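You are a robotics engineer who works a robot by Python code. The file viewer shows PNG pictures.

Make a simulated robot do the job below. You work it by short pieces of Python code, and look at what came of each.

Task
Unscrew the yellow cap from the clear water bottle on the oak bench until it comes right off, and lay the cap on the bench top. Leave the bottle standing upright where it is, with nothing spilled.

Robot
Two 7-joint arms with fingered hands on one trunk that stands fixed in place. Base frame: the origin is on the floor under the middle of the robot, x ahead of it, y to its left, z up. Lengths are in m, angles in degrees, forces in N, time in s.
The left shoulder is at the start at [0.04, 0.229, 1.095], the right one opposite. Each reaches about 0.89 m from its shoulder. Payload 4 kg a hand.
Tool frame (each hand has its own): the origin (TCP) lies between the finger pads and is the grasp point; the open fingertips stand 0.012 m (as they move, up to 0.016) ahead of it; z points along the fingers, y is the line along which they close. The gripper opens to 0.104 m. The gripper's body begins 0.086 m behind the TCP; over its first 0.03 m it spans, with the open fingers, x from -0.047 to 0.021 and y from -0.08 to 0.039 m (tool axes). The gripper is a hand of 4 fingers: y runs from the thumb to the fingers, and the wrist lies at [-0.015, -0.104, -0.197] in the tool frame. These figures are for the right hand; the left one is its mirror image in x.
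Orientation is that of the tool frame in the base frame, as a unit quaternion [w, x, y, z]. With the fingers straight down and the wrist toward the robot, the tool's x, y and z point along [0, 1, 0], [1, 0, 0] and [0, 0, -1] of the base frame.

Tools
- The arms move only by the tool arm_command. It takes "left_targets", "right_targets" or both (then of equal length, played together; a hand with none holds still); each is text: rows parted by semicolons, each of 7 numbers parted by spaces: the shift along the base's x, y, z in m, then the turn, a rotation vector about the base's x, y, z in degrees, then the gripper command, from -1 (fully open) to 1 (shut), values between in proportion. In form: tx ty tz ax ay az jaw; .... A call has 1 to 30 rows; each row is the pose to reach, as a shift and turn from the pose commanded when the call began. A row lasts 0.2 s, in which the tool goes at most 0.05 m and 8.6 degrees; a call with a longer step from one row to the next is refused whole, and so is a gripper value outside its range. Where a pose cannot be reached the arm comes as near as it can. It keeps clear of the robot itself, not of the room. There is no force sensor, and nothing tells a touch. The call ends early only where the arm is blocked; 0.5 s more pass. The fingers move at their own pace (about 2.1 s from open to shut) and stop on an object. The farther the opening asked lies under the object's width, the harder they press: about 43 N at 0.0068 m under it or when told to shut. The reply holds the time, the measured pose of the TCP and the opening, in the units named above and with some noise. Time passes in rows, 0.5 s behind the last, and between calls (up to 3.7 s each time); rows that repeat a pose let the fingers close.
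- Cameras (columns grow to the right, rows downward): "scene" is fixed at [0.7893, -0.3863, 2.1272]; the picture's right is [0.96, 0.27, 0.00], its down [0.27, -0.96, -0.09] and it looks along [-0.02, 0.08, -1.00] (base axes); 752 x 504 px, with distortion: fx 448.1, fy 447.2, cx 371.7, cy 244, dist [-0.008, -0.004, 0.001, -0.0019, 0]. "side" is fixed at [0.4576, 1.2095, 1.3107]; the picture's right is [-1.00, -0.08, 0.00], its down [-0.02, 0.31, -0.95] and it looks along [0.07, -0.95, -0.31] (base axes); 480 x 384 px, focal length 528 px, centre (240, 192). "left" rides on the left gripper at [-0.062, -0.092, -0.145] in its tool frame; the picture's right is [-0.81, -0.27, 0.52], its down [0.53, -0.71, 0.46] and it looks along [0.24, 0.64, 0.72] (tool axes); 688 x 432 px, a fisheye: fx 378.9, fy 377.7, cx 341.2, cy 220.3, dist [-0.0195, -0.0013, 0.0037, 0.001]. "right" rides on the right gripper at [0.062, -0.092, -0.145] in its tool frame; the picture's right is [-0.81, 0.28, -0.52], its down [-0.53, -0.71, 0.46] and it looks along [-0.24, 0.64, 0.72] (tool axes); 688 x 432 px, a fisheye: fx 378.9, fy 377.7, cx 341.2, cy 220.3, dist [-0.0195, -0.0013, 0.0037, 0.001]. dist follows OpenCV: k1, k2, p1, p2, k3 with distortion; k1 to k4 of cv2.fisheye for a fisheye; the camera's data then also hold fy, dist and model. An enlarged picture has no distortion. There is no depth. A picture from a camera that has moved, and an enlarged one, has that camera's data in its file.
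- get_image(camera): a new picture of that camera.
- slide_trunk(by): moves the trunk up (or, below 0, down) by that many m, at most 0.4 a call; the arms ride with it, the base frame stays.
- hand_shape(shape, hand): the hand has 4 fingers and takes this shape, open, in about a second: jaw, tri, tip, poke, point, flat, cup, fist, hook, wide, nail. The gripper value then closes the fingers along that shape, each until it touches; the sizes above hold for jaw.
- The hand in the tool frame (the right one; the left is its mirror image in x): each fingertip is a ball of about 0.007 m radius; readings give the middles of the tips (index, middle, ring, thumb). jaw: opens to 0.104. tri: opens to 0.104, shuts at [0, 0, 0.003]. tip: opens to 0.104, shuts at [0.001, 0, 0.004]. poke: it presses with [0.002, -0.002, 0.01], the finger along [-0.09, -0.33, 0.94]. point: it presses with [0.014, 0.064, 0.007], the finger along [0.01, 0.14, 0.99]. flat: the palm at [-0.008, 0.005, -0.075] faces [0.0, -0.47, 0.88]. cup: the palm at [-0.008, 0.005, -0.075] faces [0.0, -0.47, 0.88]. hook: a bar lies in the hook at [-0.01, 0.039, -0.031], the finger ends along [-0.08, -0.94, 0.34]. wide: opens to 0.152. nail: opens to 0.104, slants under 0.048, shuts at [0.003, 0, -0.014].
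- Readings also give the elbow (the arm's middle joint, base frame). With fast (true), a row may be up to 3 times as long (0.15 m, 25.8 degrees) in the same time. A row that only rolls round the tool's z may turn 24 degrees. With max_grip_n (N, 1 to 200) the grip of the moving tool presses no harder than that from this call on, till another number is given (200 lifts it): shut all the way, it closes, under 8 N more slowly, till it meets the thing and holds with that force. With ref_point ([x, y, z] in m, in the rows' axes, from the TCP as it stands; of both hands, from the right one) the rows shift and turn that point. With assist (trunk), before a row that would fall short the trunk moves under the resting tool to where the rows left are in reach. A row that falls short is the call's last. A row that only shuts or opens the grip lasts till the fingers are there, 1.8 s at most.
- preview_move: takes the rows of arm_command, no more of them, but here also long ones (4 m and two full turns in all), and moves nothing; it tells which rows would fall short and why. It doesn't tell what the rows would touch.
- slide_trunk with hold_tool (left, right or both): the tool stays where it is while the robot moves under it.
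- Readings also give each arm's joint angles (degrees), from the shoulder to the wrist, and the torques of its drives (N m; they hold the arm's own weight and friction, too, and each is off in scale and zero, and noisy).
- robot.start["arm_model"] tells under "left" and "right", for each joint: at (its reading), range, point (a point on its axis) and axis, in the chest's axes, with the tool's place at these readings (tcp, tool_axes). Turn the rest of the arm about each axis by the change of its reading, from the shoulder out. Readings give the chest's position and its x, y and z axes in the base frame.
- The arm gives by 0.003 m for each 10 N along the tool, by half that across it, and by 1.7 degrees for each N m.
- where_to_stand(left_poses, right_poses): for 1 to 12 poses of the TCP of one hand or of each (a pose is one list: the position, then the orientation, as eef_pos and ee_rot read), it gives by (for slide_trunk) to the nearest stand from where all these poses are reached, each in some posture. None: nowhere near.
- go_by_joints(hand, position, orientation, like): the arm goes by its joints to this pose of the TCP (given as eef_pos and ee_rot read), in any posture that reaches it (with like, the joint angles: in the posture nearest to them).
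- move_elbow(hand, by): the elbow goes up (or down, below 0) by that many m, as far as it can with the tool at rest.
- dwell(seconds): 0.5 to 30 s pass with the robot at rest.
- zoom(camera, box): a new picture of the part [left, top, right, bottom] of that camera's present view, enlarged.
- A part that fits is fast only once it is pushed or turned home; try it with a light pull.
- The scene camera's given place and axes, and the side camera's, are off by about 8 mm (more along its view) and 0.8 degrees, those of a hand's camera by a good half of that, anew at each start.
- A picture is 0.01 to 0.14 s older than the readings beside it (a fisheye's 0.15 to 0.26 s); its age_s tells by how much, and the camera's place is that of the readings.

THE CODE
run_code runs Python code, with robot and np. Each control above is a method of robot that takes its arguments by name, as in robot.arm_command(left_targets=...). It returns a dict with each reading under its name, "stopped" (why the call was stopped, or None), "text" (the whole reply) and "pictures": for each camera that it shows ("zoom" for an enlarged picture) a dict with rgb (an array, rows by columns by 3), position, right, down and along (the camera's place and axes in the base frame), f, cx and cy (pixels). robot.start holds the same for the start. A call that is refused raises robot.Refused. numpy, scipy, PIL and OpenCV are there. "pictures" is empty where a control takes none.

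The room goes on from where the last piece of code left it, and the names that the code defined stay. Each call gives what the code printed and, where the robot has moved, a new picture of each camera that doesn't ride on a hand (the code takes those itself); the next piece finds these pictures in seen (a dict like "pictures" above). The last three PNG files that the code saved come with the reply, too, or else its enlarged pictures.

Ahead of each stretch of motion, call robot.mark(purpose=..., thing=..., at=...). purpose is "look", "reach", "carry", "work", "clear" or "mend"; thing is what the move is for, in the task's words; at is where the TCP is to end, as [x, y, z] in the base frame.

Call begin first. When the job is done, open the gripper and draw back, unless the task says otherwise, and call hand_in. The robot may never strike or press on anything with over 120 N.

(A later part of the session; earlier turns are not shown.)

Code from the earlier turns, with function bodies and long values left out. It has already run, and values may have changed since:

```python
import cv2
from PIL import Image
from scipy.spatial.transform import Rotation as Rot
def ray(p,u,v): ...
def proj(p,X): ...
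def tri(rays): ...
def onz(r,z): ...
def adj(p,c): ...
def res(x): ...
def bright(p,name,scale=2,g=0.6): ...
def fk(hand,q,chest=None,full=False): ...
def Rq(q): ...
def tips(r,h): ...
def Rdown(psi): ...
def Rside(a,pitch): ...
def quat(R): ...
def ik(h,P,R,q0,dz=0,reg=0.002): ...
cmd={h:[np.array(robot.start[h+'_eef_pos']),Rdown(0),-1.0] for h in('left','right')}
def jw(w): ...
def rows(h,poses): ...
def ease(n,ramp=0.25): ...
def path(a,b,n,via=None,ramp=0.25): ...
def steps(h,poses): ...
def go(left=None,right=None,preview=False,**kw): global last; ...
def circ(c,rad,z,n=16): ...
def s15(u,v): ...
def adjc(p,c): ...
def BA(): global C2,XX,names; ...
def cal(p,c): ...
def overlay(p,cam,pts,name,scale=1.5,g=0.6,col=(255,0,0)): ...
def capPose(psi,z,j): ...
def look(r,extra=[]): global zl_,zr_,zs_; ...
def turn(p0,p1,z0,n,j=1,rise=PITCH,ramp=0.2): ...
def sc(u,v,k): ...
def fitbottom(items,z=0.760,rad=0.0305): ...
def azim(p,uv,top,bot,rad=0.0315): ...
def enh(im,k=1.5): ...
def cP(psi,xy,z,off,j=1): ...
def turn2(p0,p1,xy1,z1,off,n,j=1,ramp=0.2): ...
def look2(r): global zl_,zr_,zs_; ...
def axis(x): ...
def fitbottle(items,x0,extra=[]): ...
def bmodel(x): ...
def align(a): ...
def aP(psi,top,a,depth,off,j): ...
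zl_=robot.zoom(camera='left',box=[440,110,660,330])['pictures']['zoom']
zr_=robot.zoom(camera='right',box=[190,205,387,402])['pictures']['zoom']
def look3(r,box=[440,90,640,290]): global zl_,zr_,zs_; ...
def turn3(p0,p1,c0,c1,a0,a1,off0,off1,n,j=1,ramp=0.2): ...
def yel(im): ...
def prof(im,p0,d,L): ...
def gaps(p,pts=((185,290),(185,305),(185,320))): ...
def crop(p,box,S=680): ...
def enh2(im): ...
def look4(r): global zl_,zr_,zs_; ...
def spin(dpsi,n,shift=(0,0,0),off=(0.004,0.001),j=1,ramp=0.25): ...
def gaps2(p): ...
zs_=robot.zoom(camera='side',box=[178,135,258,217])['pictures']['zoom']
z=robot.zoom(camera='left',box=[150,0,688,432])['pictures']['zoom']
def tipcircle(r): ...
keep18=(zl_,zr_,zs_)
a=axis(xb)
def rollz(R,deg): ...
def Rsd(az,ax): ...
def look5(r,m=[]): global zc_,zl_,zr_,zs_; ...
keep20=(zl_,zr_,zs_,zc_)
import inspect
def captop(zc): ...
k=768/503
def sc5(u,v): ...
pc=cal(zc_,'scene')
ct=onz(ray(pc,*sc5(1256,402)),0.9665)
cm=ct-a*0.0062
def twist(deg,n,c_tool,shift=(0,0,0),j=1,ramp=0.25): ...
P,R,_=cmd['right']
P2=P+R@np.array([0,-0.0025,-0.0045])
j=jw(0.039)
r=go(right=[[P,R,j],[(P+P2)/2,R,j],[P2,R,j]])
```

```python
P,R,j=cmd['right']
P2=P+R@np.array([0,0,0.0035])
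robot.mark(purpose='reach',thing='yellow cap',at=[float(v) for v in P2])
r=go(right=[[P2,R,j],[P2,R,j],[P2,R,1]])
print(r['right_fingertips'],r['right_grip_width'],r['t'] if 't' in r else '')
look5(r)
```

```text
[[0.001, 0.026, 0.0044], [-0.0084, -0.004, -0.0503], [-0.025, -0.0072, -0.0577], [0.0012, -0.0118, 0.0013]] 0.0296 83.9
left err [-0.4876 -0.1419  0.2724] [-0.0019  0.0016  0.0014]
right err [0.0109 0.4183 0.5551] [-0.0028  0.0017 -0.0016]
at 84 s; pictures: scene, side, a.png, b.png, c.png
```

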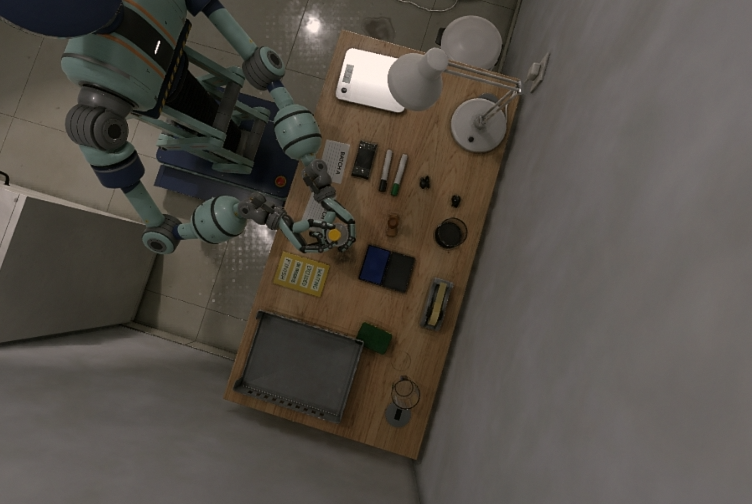

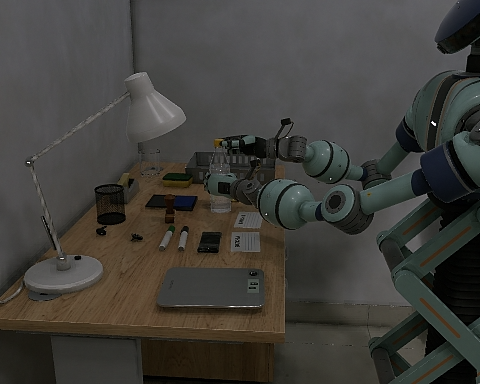

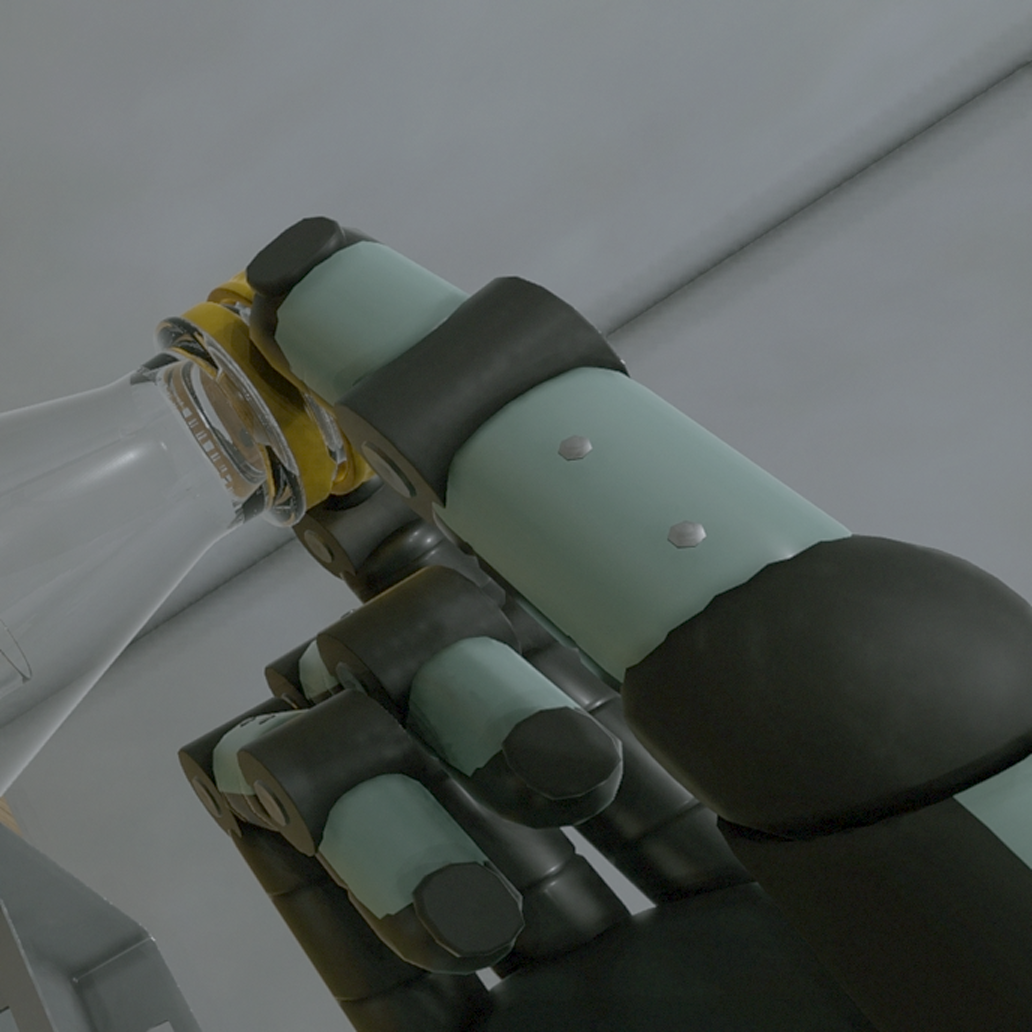

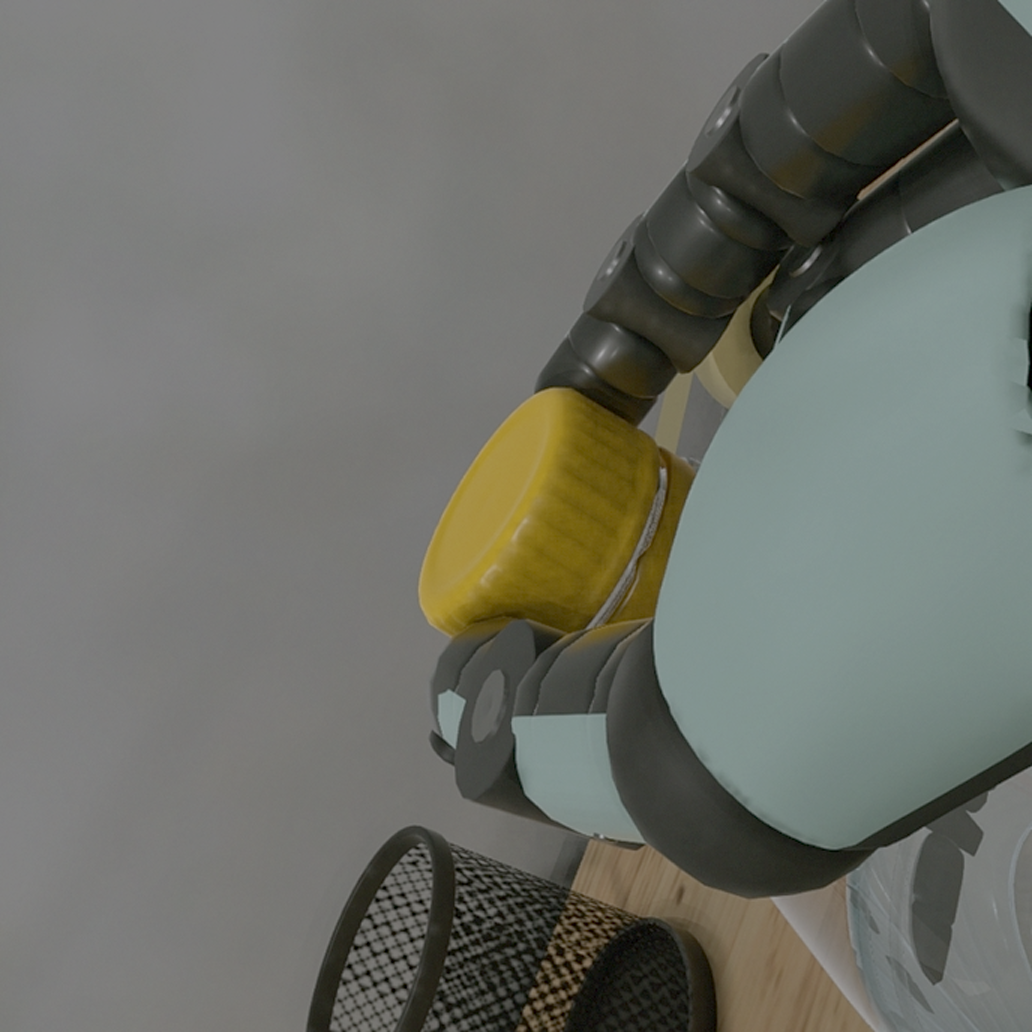

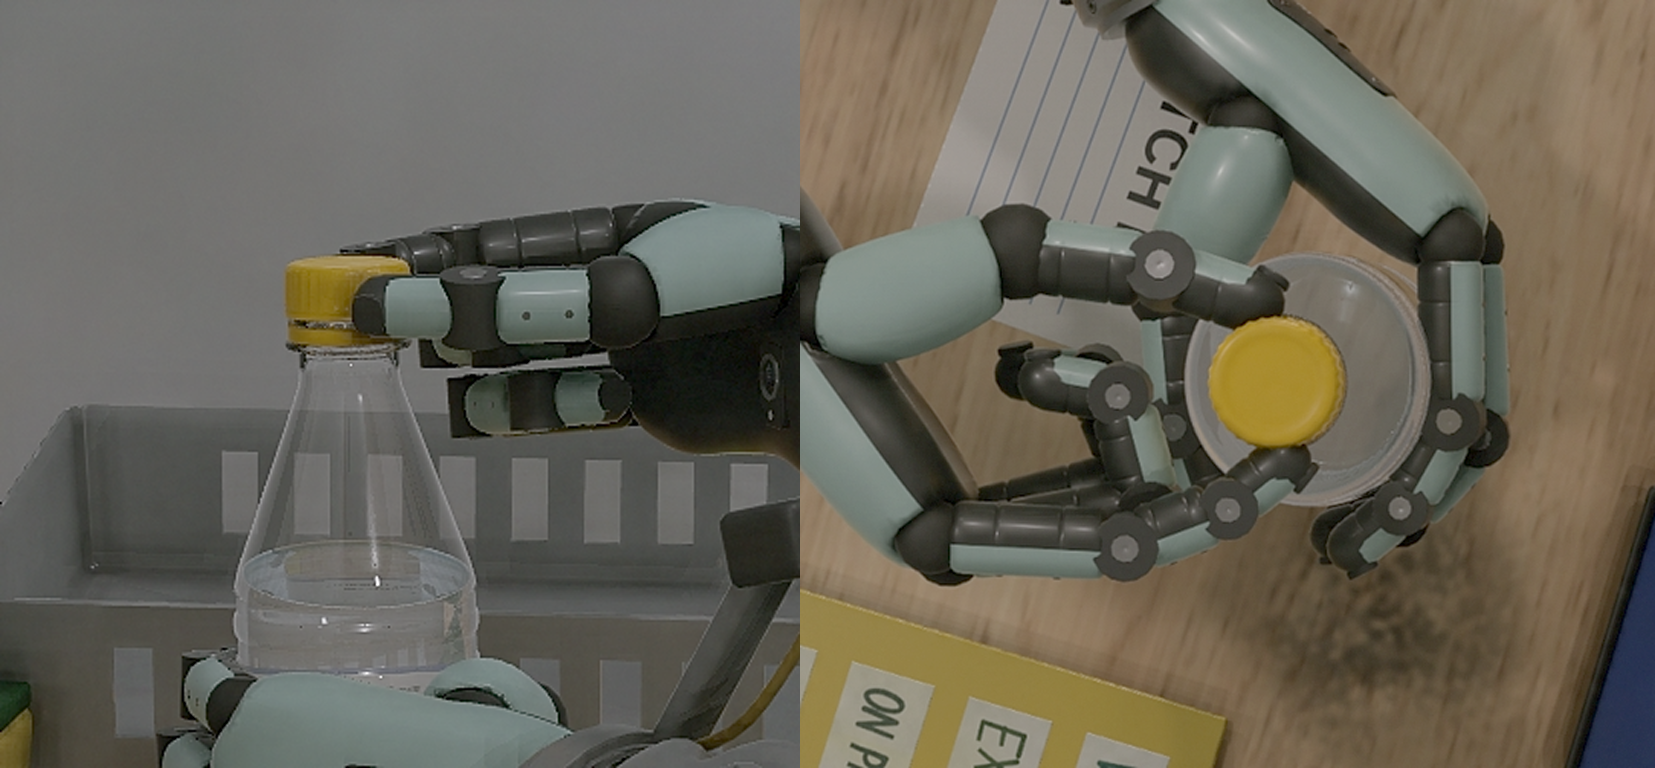

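```python
pc=cal(zc_,'scene')
ct=onz(ray(pc,*sc5(1275,381)),0.9675);print('cap top',ct)
P,R,_=cmd['right']
ctool=R.T@(ct-a*0.0062-P);print(ctool)
keep30=(zl_,zr_,zs_,zc_)
ps=twist(32,6,[0,ctool[1],ctool[2]],shift=(0,0,0.001))
robot.mark(purpose='work',thing='yellow cap',at=[float(v) for v in ps[-1][0]])
r=go(right=ps)
print(r['stopped'],r['right_fingertips'],r['right_grip_width'],r['t'] if 't' in r else '')
print(r['right_joint angles'],r['right_joint torques'],r['left_joint torques'])
look5(r)
```

```text
cap top [ 0.6467 -0.3014  0.9675]
[0.0001 0.0015 0.0046]
None [[-0.0005, 0.0275, 0.0004], [-0.0083, -0.0022, -0.0589], [-0.0253, -0.0041, -0.0657], [0.0012, -0.0118, 0.0013]] 0.029 85.6
[20.8, 58.1, -24.4, 104.0, 10.9, -7.6, 145.2] [14.77, 15.5, 6.84, 3.89, 0.01, 1.26, 0.16] [28.87, -12.09, 2.16, 8.46, -0.37, 2.15, -0.04]
left err [-0.3187  0.218   1.1524] [-0.0002  0.0013  0.0005]
right err [-0.3382  0.5759 -0.9707] [-0.0001 -0.0008  0.001 ]
at 86 s; pictures: scene, side, a.png, b.png, c.png
```

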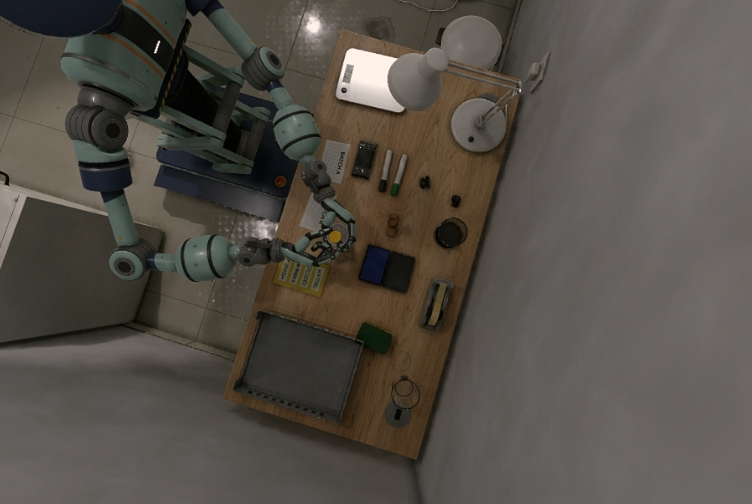

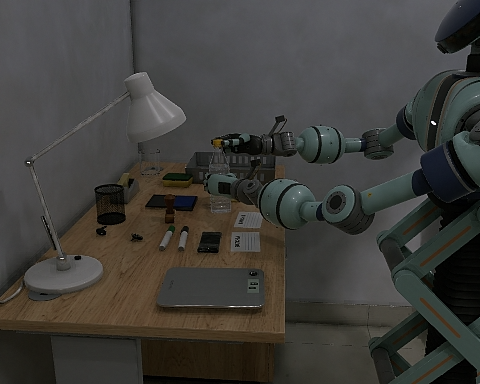

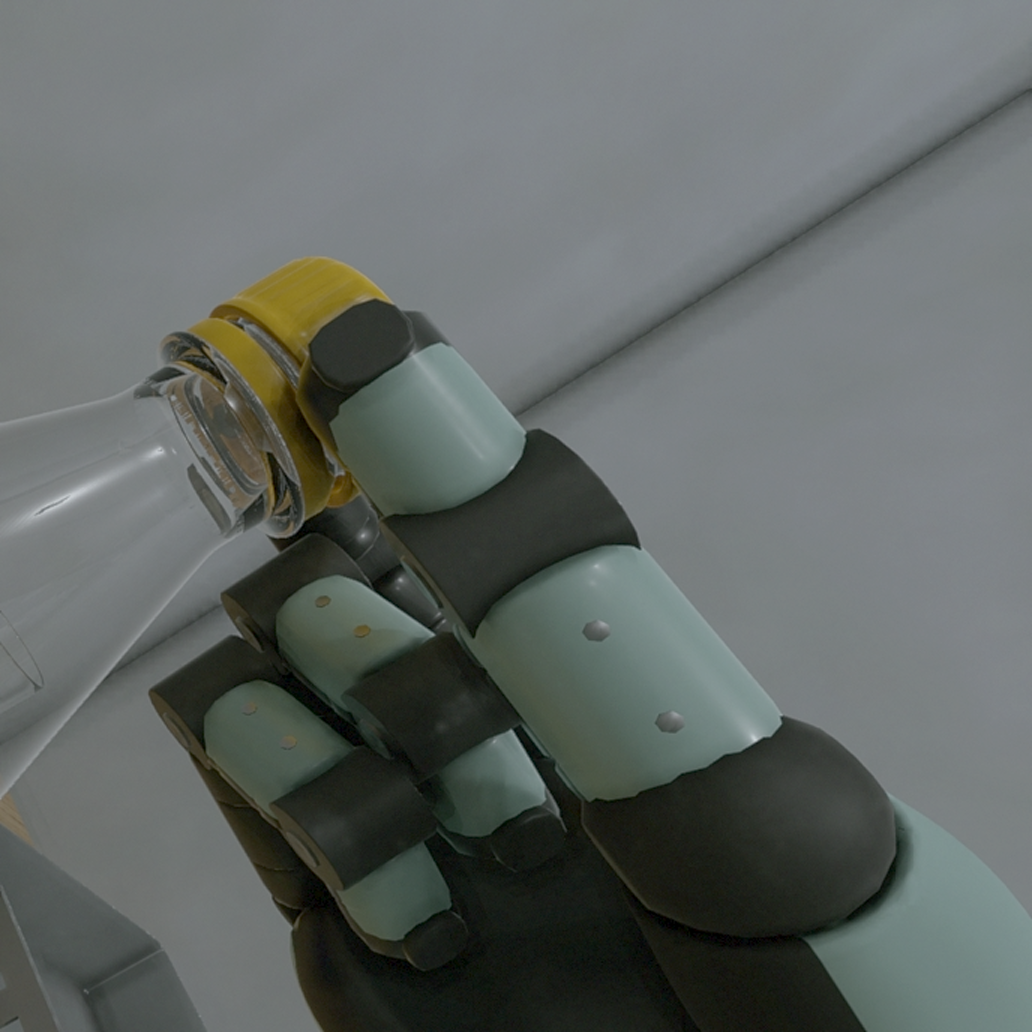

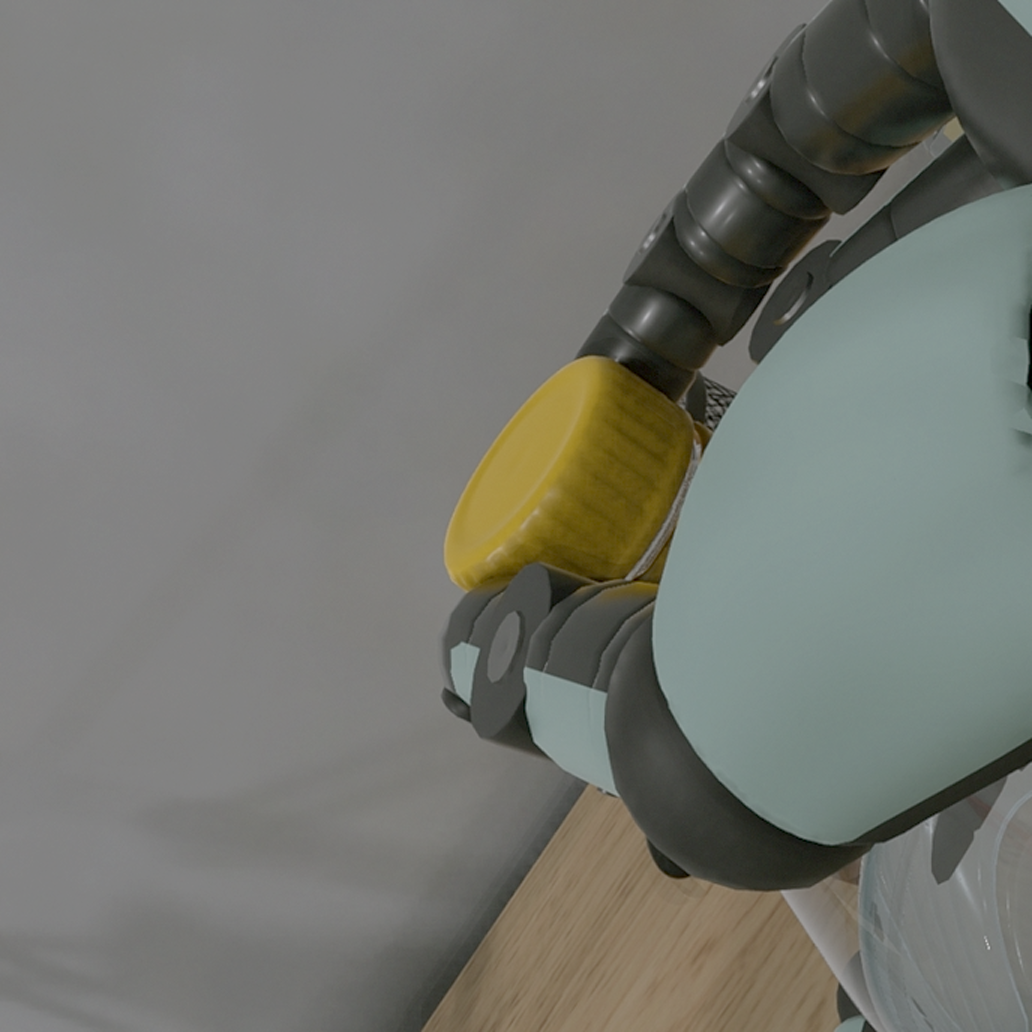

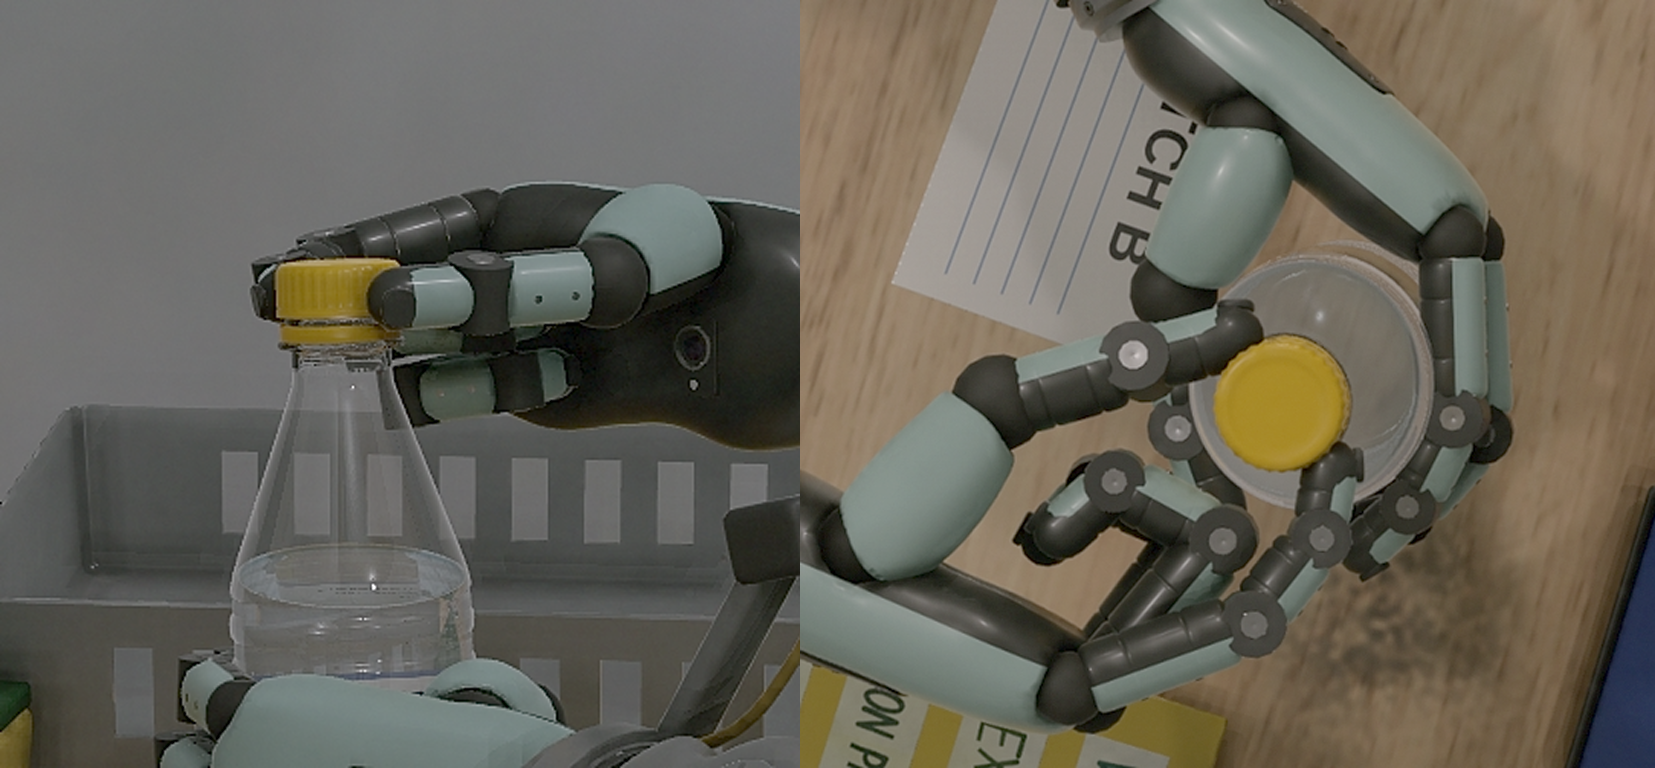

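```python
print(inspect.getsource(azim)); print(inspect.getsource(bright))
print(type(keep20), [ (type(k), k['rgb'].shape if isinstance(k,dict) and 'rgb' in k else None) for k in (keep20 if not isinstance(keep20,dict) else keep20.values())])
pl=robot.get_image(camera='left')['pictures']['left']
bright(pl,'a.png',2)
A=np.concatenate([keep30[2]['rgb'],zs_['rgb']],1)
A=(255*(A/255.)**0.55).astype(np.uint8)
Image.fromarray(cv2.resize(A,None,fx=2,fy=2,interpolation=cv2.INTER_CUBIC)).save('b.png')
z2=robot.zoom(camera='side',box=[180,160,260,224])['pictures']['zoom']
bright(z2,'c.png',2)
```

```text
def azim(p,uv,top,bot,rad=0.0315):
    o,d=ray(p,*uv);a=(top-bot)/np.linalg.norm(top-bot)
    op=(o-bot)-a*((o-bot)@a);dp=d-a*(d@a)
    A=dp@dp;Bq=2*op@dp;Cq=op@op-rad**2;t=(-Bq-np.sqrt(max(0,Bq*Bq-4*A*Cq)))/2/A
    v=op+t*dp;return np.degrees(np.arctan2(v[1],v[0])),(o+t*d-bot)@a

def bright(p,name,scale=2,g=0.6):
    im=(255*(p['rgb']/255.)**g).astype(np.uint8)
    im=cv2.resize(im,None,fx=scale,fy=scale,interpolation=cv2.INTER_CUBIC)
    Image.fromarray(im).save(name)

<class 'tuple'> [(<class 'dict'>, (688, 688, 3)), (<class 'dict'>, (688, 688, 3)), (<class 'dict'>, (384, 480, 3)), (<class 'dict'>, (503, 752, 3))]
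at 86 s; pictures: a.png, b.png, c.png
```

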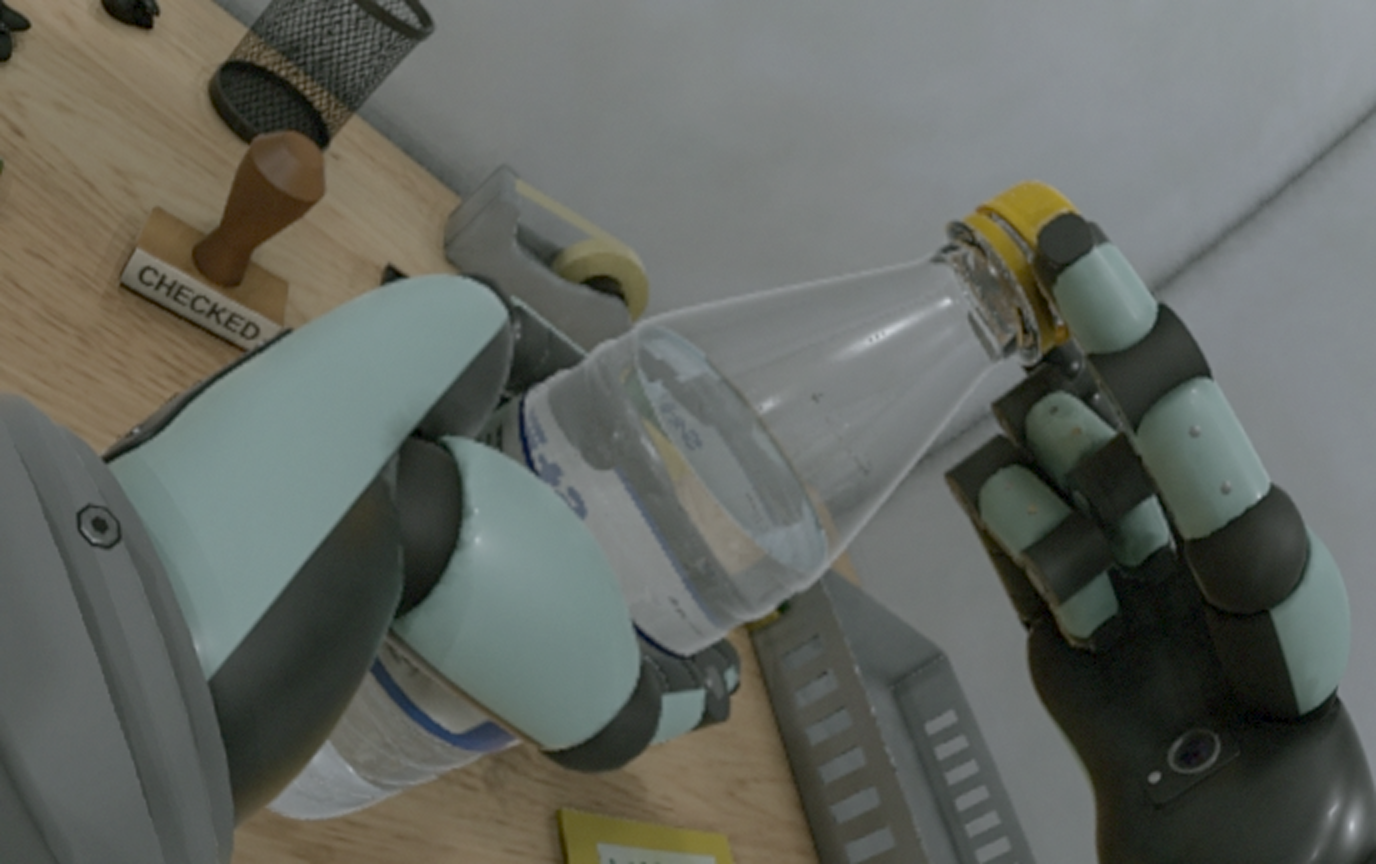

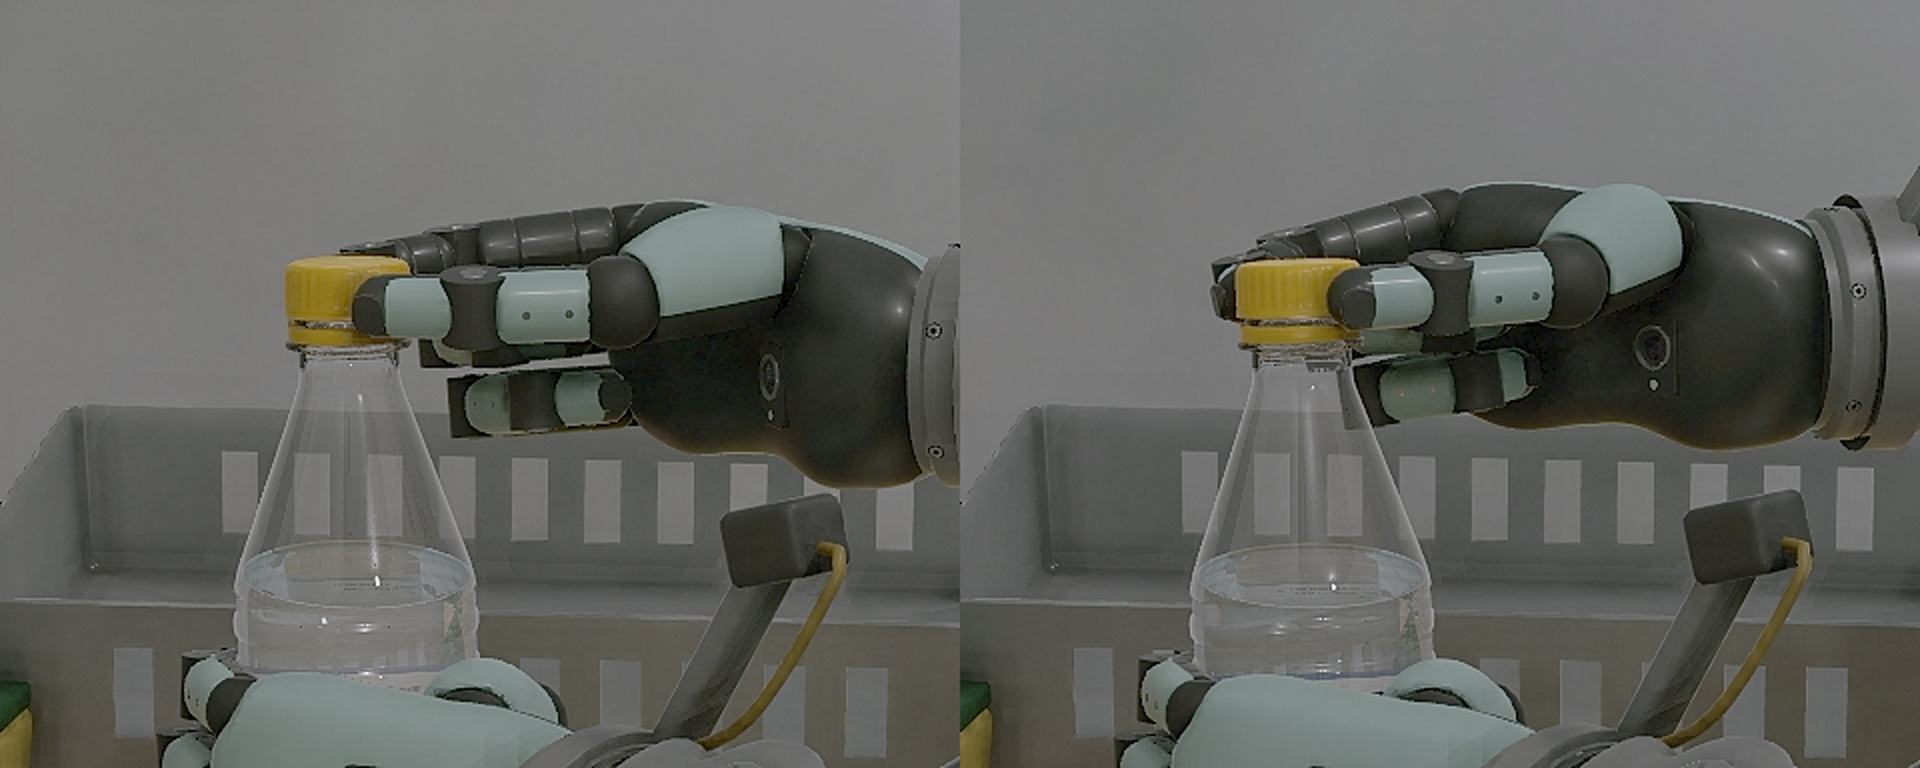

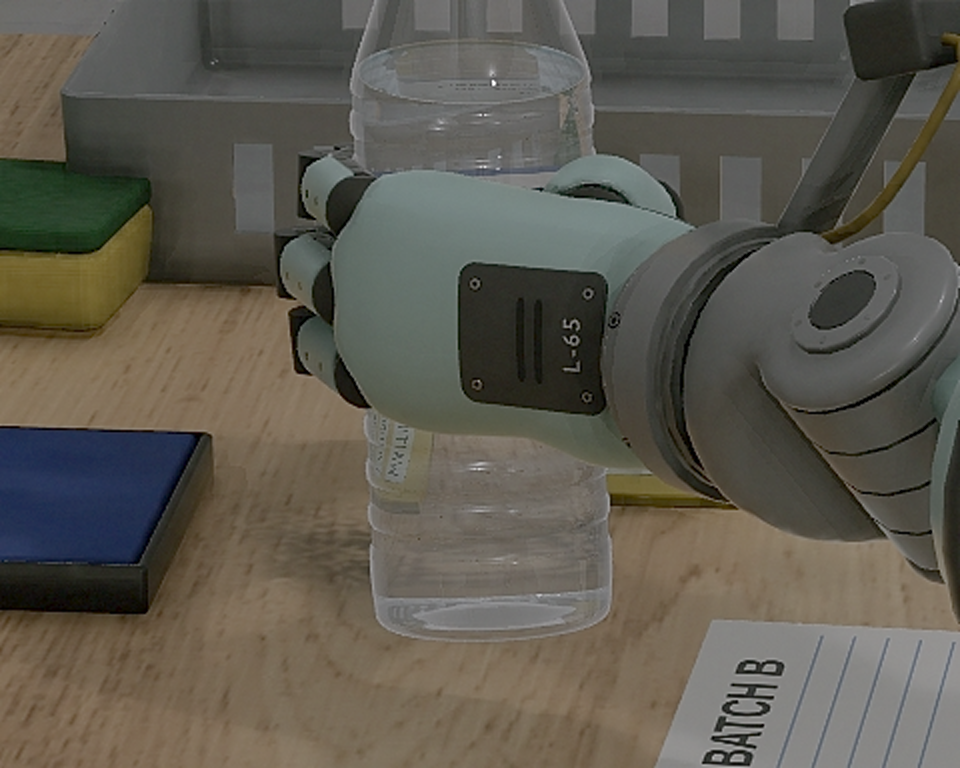

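```python
def findpics():
    out=[]
    def rec(n,o,d=0):
        if isinstance(o,dict) and 'rgb' in o: out.append((n,o))
        elif isinstance(o,dict) and d<3:
            for k,v in o.items(): rec(n+'['+str(k)+']',v,d+1)
        elif isinstance(o,(list,tuple)) and d<2 and len(o)<12:
            for i,v in enumerate(o): rec(n+'['+str(i)+']',v,d+1)
    for n,o in list(globals().items()):
        if not n.startswith('__'): rec(n,o)
    return out
for n,p in findpics():
    if np.linalg.norm(np.array(p['position'])-np.array(pl['position']))<0.04: print(n,p['rgb'].shape,np.round(p['position'],4),round(p['f']),p.get('model'),np.round(p['along'],2))
```

```text
z (688, 688, 3) [ 0.5431 -0.1968  0.9295] 297 None [ 0.69 -0.65 -0.33]
pl (432, 688, 3) [ 0.5423 -0.1993  0.9312] 379 fisheye [ 0.7  -0.64 -0.33]
hl (432, 688, 3) [ 0.5344 -0.2146  0.9548] 379 fisheye [ 0.76 -0.45 -0.48]
z7 (688, 688, 3) [ 0.5344 -0.2146  0.9548] 513 None [ 0.76 -0.45 -0.48]
zl_ (688, 688, 3) [ 0.5423 -0.1993  0.9312] 662 None [ 0.7  -0.64 -0.33]
zl_0 (688, 688, 3) [ 0.5335 -0.2121  0.9549] 664 None [ 0.75 -0.45 -0.48]
zb0 (688, 688, 3) [ 0.5335 -0.2121  0.9549] 1114 None [ 0.75 -0.45 -0.48]
zb1 (688, 688, 3) [ 0.5342 -0.2157  0.9557] 1114 None [ 0.76 -0.44 -0.48]
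z10 (688, 688, 3) [ 0.5342 -0.2157  0.9557] 513 None [ 0.76 -0.44 -0.48]
zg (688, 688, 3) [ 0.5342 -0.2157  0.9557] 1702 None [ 0.76 -0.44 -0.48]
z11 (688, 688, 3) [ 0.5341 -0.215   0.955 ] 444 None [ 0.76 -0.44 -0.48]
it[0][0] (688, 688, 3) [ 0.5422 -0.1972  0.9294] 689 None [ 0.69 -0.65 -0.33]
zz (688, 688, 3) [ 0.5396 -0.1985  0.9296] 2216 None [ 0.7  -0.64 -0.32]
keep7[0] (688, 688, 3) [ 0.5414 -0.1974  0.9309] 835 None [ 0.69 -0.65 -0.32]
keep8[0] (688, 688, 3) [ 0.5396 -0.1985  0.9296] 835 None [ 0.7  -0.64 -0.32]
keep9[0] (688, 688, 3) [ 0.5424 -0.1974  0.9316] 835 None [ 0.69 -0.65 -0.33]
keep10[0] (688, 688, 3) [ 0.5432 -0.1949  0.9287] 835 None [ 0.69 -0.65 -0.32]
zhi (688, 688, 3) [ 0.5432 -0.1949  0.9287] 1880 None [ 0.69 -0.65 -0.32]
keep11[0] (688, 688, 3) [ 0.5424 -0.1982  0.929 ] 835 None [ 0.69 -0.65 -0.33]
keep12[0] (688, 688, 3) [ 0.5438 -0.1987  0.9298] 835 None [ 0.69 -0.65 -0.33]
keep13[0] (688, 688, 3) [ 0.5426 -0.2002  0.9303] 835 None [ 0.7  -0.64 -0.33]
keep14[0] (688, 688, 3) [ 0.5431 -0.1968  0.9295] 835 None [ 0.69 -0.65 -0.33]
keep15[0] (688, 688, 3) [ 0.5422 -0.1988  0.93  ] 835 None [ 0.69 -0.65 -0.33]
keep17[0] (688, 688, 3) [ 0.5428 -0.1983  0.9314] 835 None [ 0.7  -0.63 -0.33]
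keep18[0] (688, 688, 3) [ 0.5439 -0.1985  0.9317] 835 None [ 0.69 -0.64 -0.34]
zc (688, 688, 3) [ 0.5422 -0.1972  0.9294] 835 None [ 0.69 -0.65 -0.33]
keep20[0] (688, 688, 3) [ 0.5418 -0.1986  0.9296] 662 None [ 0.69 -0.65 -0.33]
keep30[0] (688, 688, 3) [ 0.5423 -0.1983  0.9294] 662 None [ 0.69 -0.65 -0.32]
at 86 s; pictures: none, as the robot has not moved
```

```python
def warp(p,ref,size=None):
    # re-render p in ref's pixel grid (pure rotation, hand-fixed)
    h,w=ref['rgb'].shape[:2]
    u,v=np.meshgrid(np.arange(w),np.arange(h))
    d=((u-ref['cx'])/ref['f'])[...,None]*np.array(ref['right'])+((v-ref['cy'])/ref['f'])[...,None]*np.array(ref['down'])+np.array(ref['along'])
    uv=proj(p,d.reshape(-1,3)+np.array(p['position'])).reshape(h,w,2).astype(np.float32)
    return cv2.remap(p['rgb'],uv[...,0],uv[...,1],cv2.INTER_CUBIC)
zlab=robot.zoom(camera='left',box=[170,170,390,390])['pictures']['zoom']
A=np.concatenate([warp(z,zlab),zlab['rgb']],1)
Image.fromarray((255*(A/255.)**0.7).astype(np.uint8)).save('a.png')
zg2=robot.zoom(camera='left',box=[440,70,580,210])['pictures']['zoom']
A=np.concatenate([warp(keep18[0],zg2),zg2['rgb']],1)
Image.fromarray((255*(A/255.)**0.7).astype(np.uint8)).save('b.png')
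```

```text
at 86 s; pictures: a.png, b.png
```

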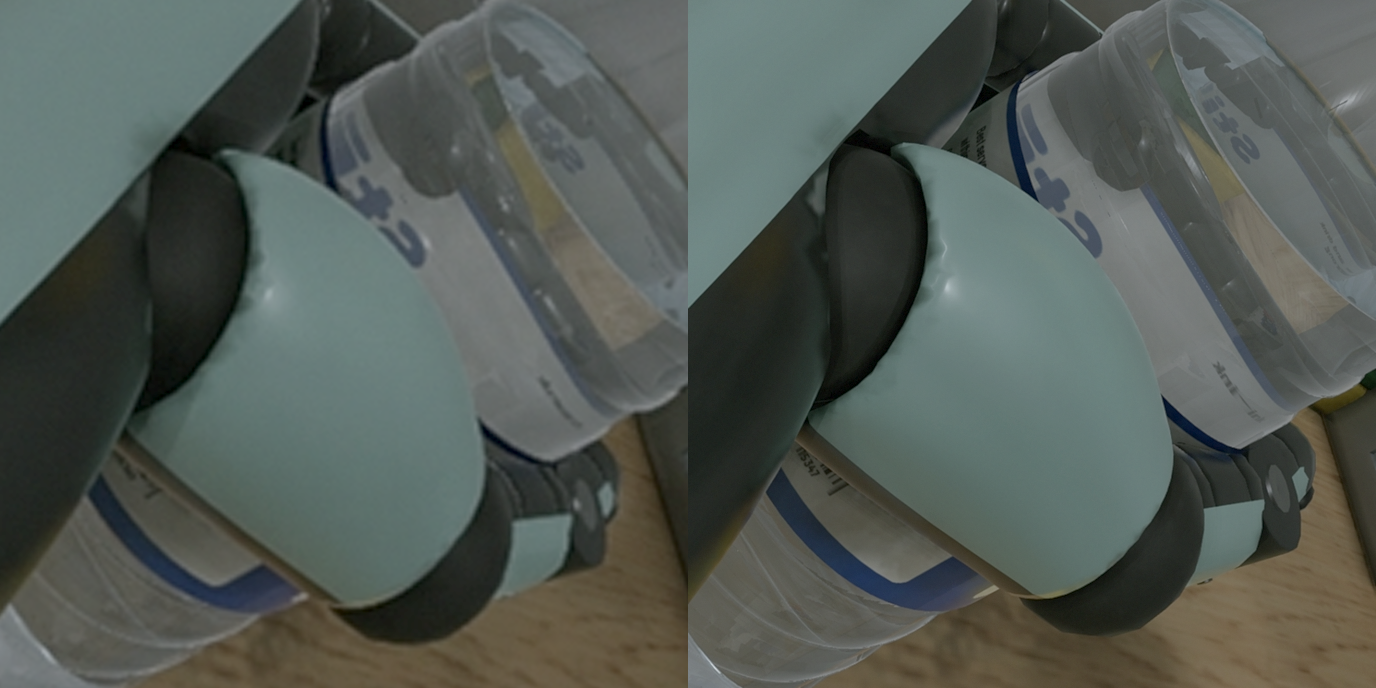

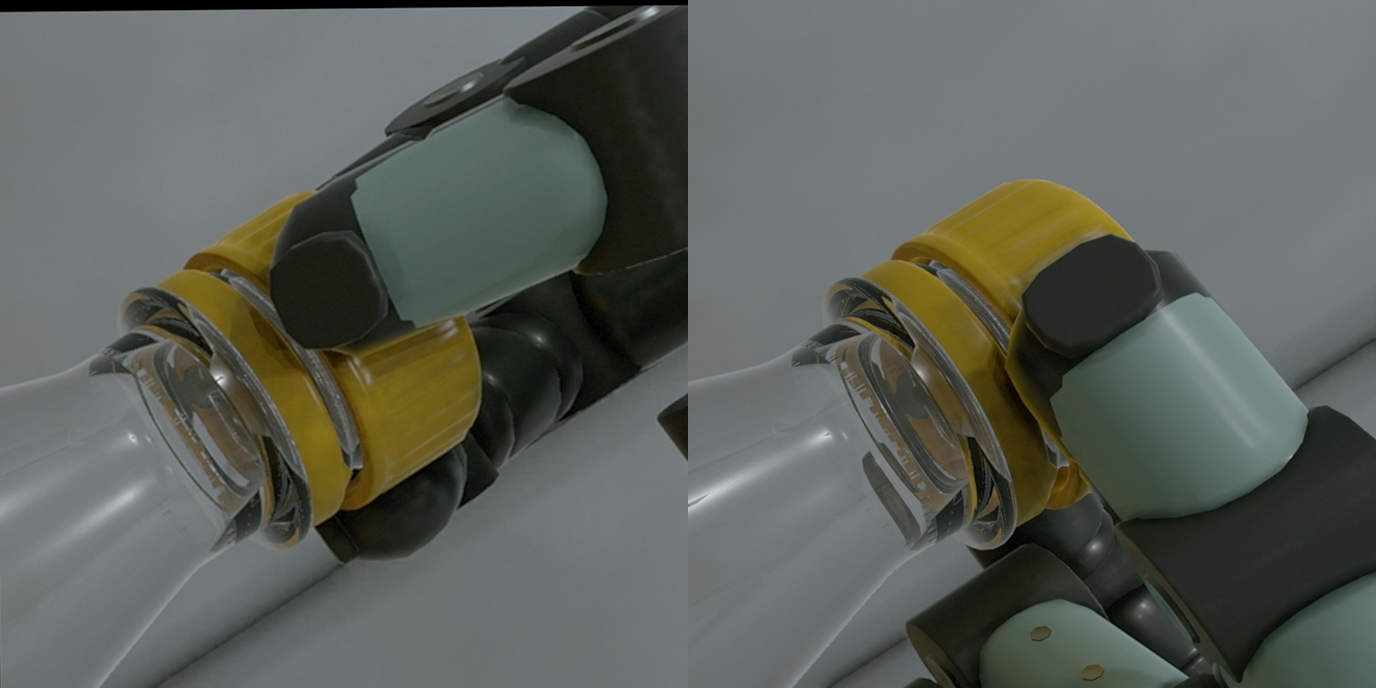

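```python
pc=cal(zc_,'scene')
ct=onz(ray(pc,*sc5(1279,404)),0.967);print('cap top',ct)
P,R,_=cmd['right']
ctool=R.T@(ct-a*0.0062-P);print(ctool)
keep31=(zl_,zr_,zs_,zc_,zlab)
ps=twist(30,6,[0,ctool[1],ctool[2]])
for s,p_ in zip(ease(6),ps): p_[0]=p_[0]+s*np.array([-0.001,0.003,0])
pv=go(right=ps,preview=True);print(pv['text'])
```

```text
cap top [ 0.6491 -0.3063  0.967 ]
[0.0001 0.0062 0.0008]
every row is in reach
right fingertips at the last pose, as now bent (base frame): [[0.667, -0.304, 0.959], [0.634, -0.36, 0.947], [0.633, -0.365, 0.93], [0.629, -0.3, 0.962]]
at 86 s; pictures: scene, side
```

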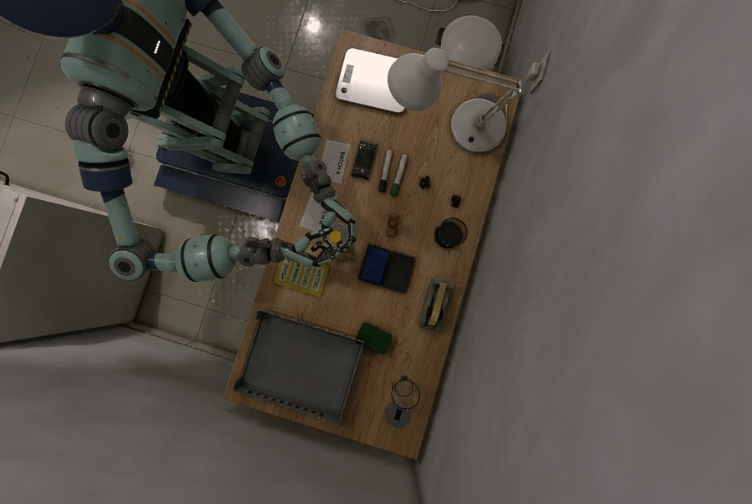

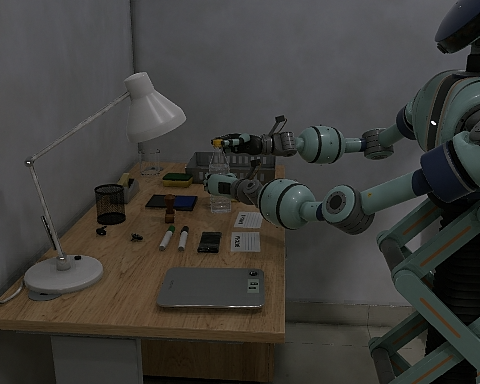

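```python
robot.mark(purpose='work',thing='yellow cap',at=[float(v) for v in ps[-1][0]])
r=go(right=ps)
print(r['stopped'],r['right_fingertips'],r['right_grip_width'],r['t'] if 't' in r else '')
print(r['right_joint angles'],r['right_joint torques'],r['left_joint torques'])
look5(r)
zlab=robot.zoom(camera='left',box=[170,170,390,390])['pictures']['zoom']
A=np.concatenate([keep31[4]['rgb'],zlab['rgb'],zl_['rgb']],1)
Image.fromarray((255*(A/255.)**0.7).astype(np.uint8)).save('a.png')
```

```text
None [[0.0031, 0.0171, 0.0011], [-0.0079, -0.0026, -0.0631], [-0.0253, -0.0041, -0.0657], [0.0035, -0.0053, -0.0011]] 0.0225 87.2
[54.9, 61.8, -64.8, 75.2, 5.3, 40.8, 163.0] [19.97, 13.26, 8.49, 1.21, 0.67, 0.42, 0.09] [27.56, -9.2, 2.98, 6.99, -0.31, 1.36, -0.01]
left err [ 0.0367 -0.2093  0.7813] [-0.0018 -0.0023  0.0024]
right err [-0.0126  0.6567 -0.579 ] [-0.0022  0.0009 -0.0008]
at 87 s; pictures: scene, side, b.png, c.png
```

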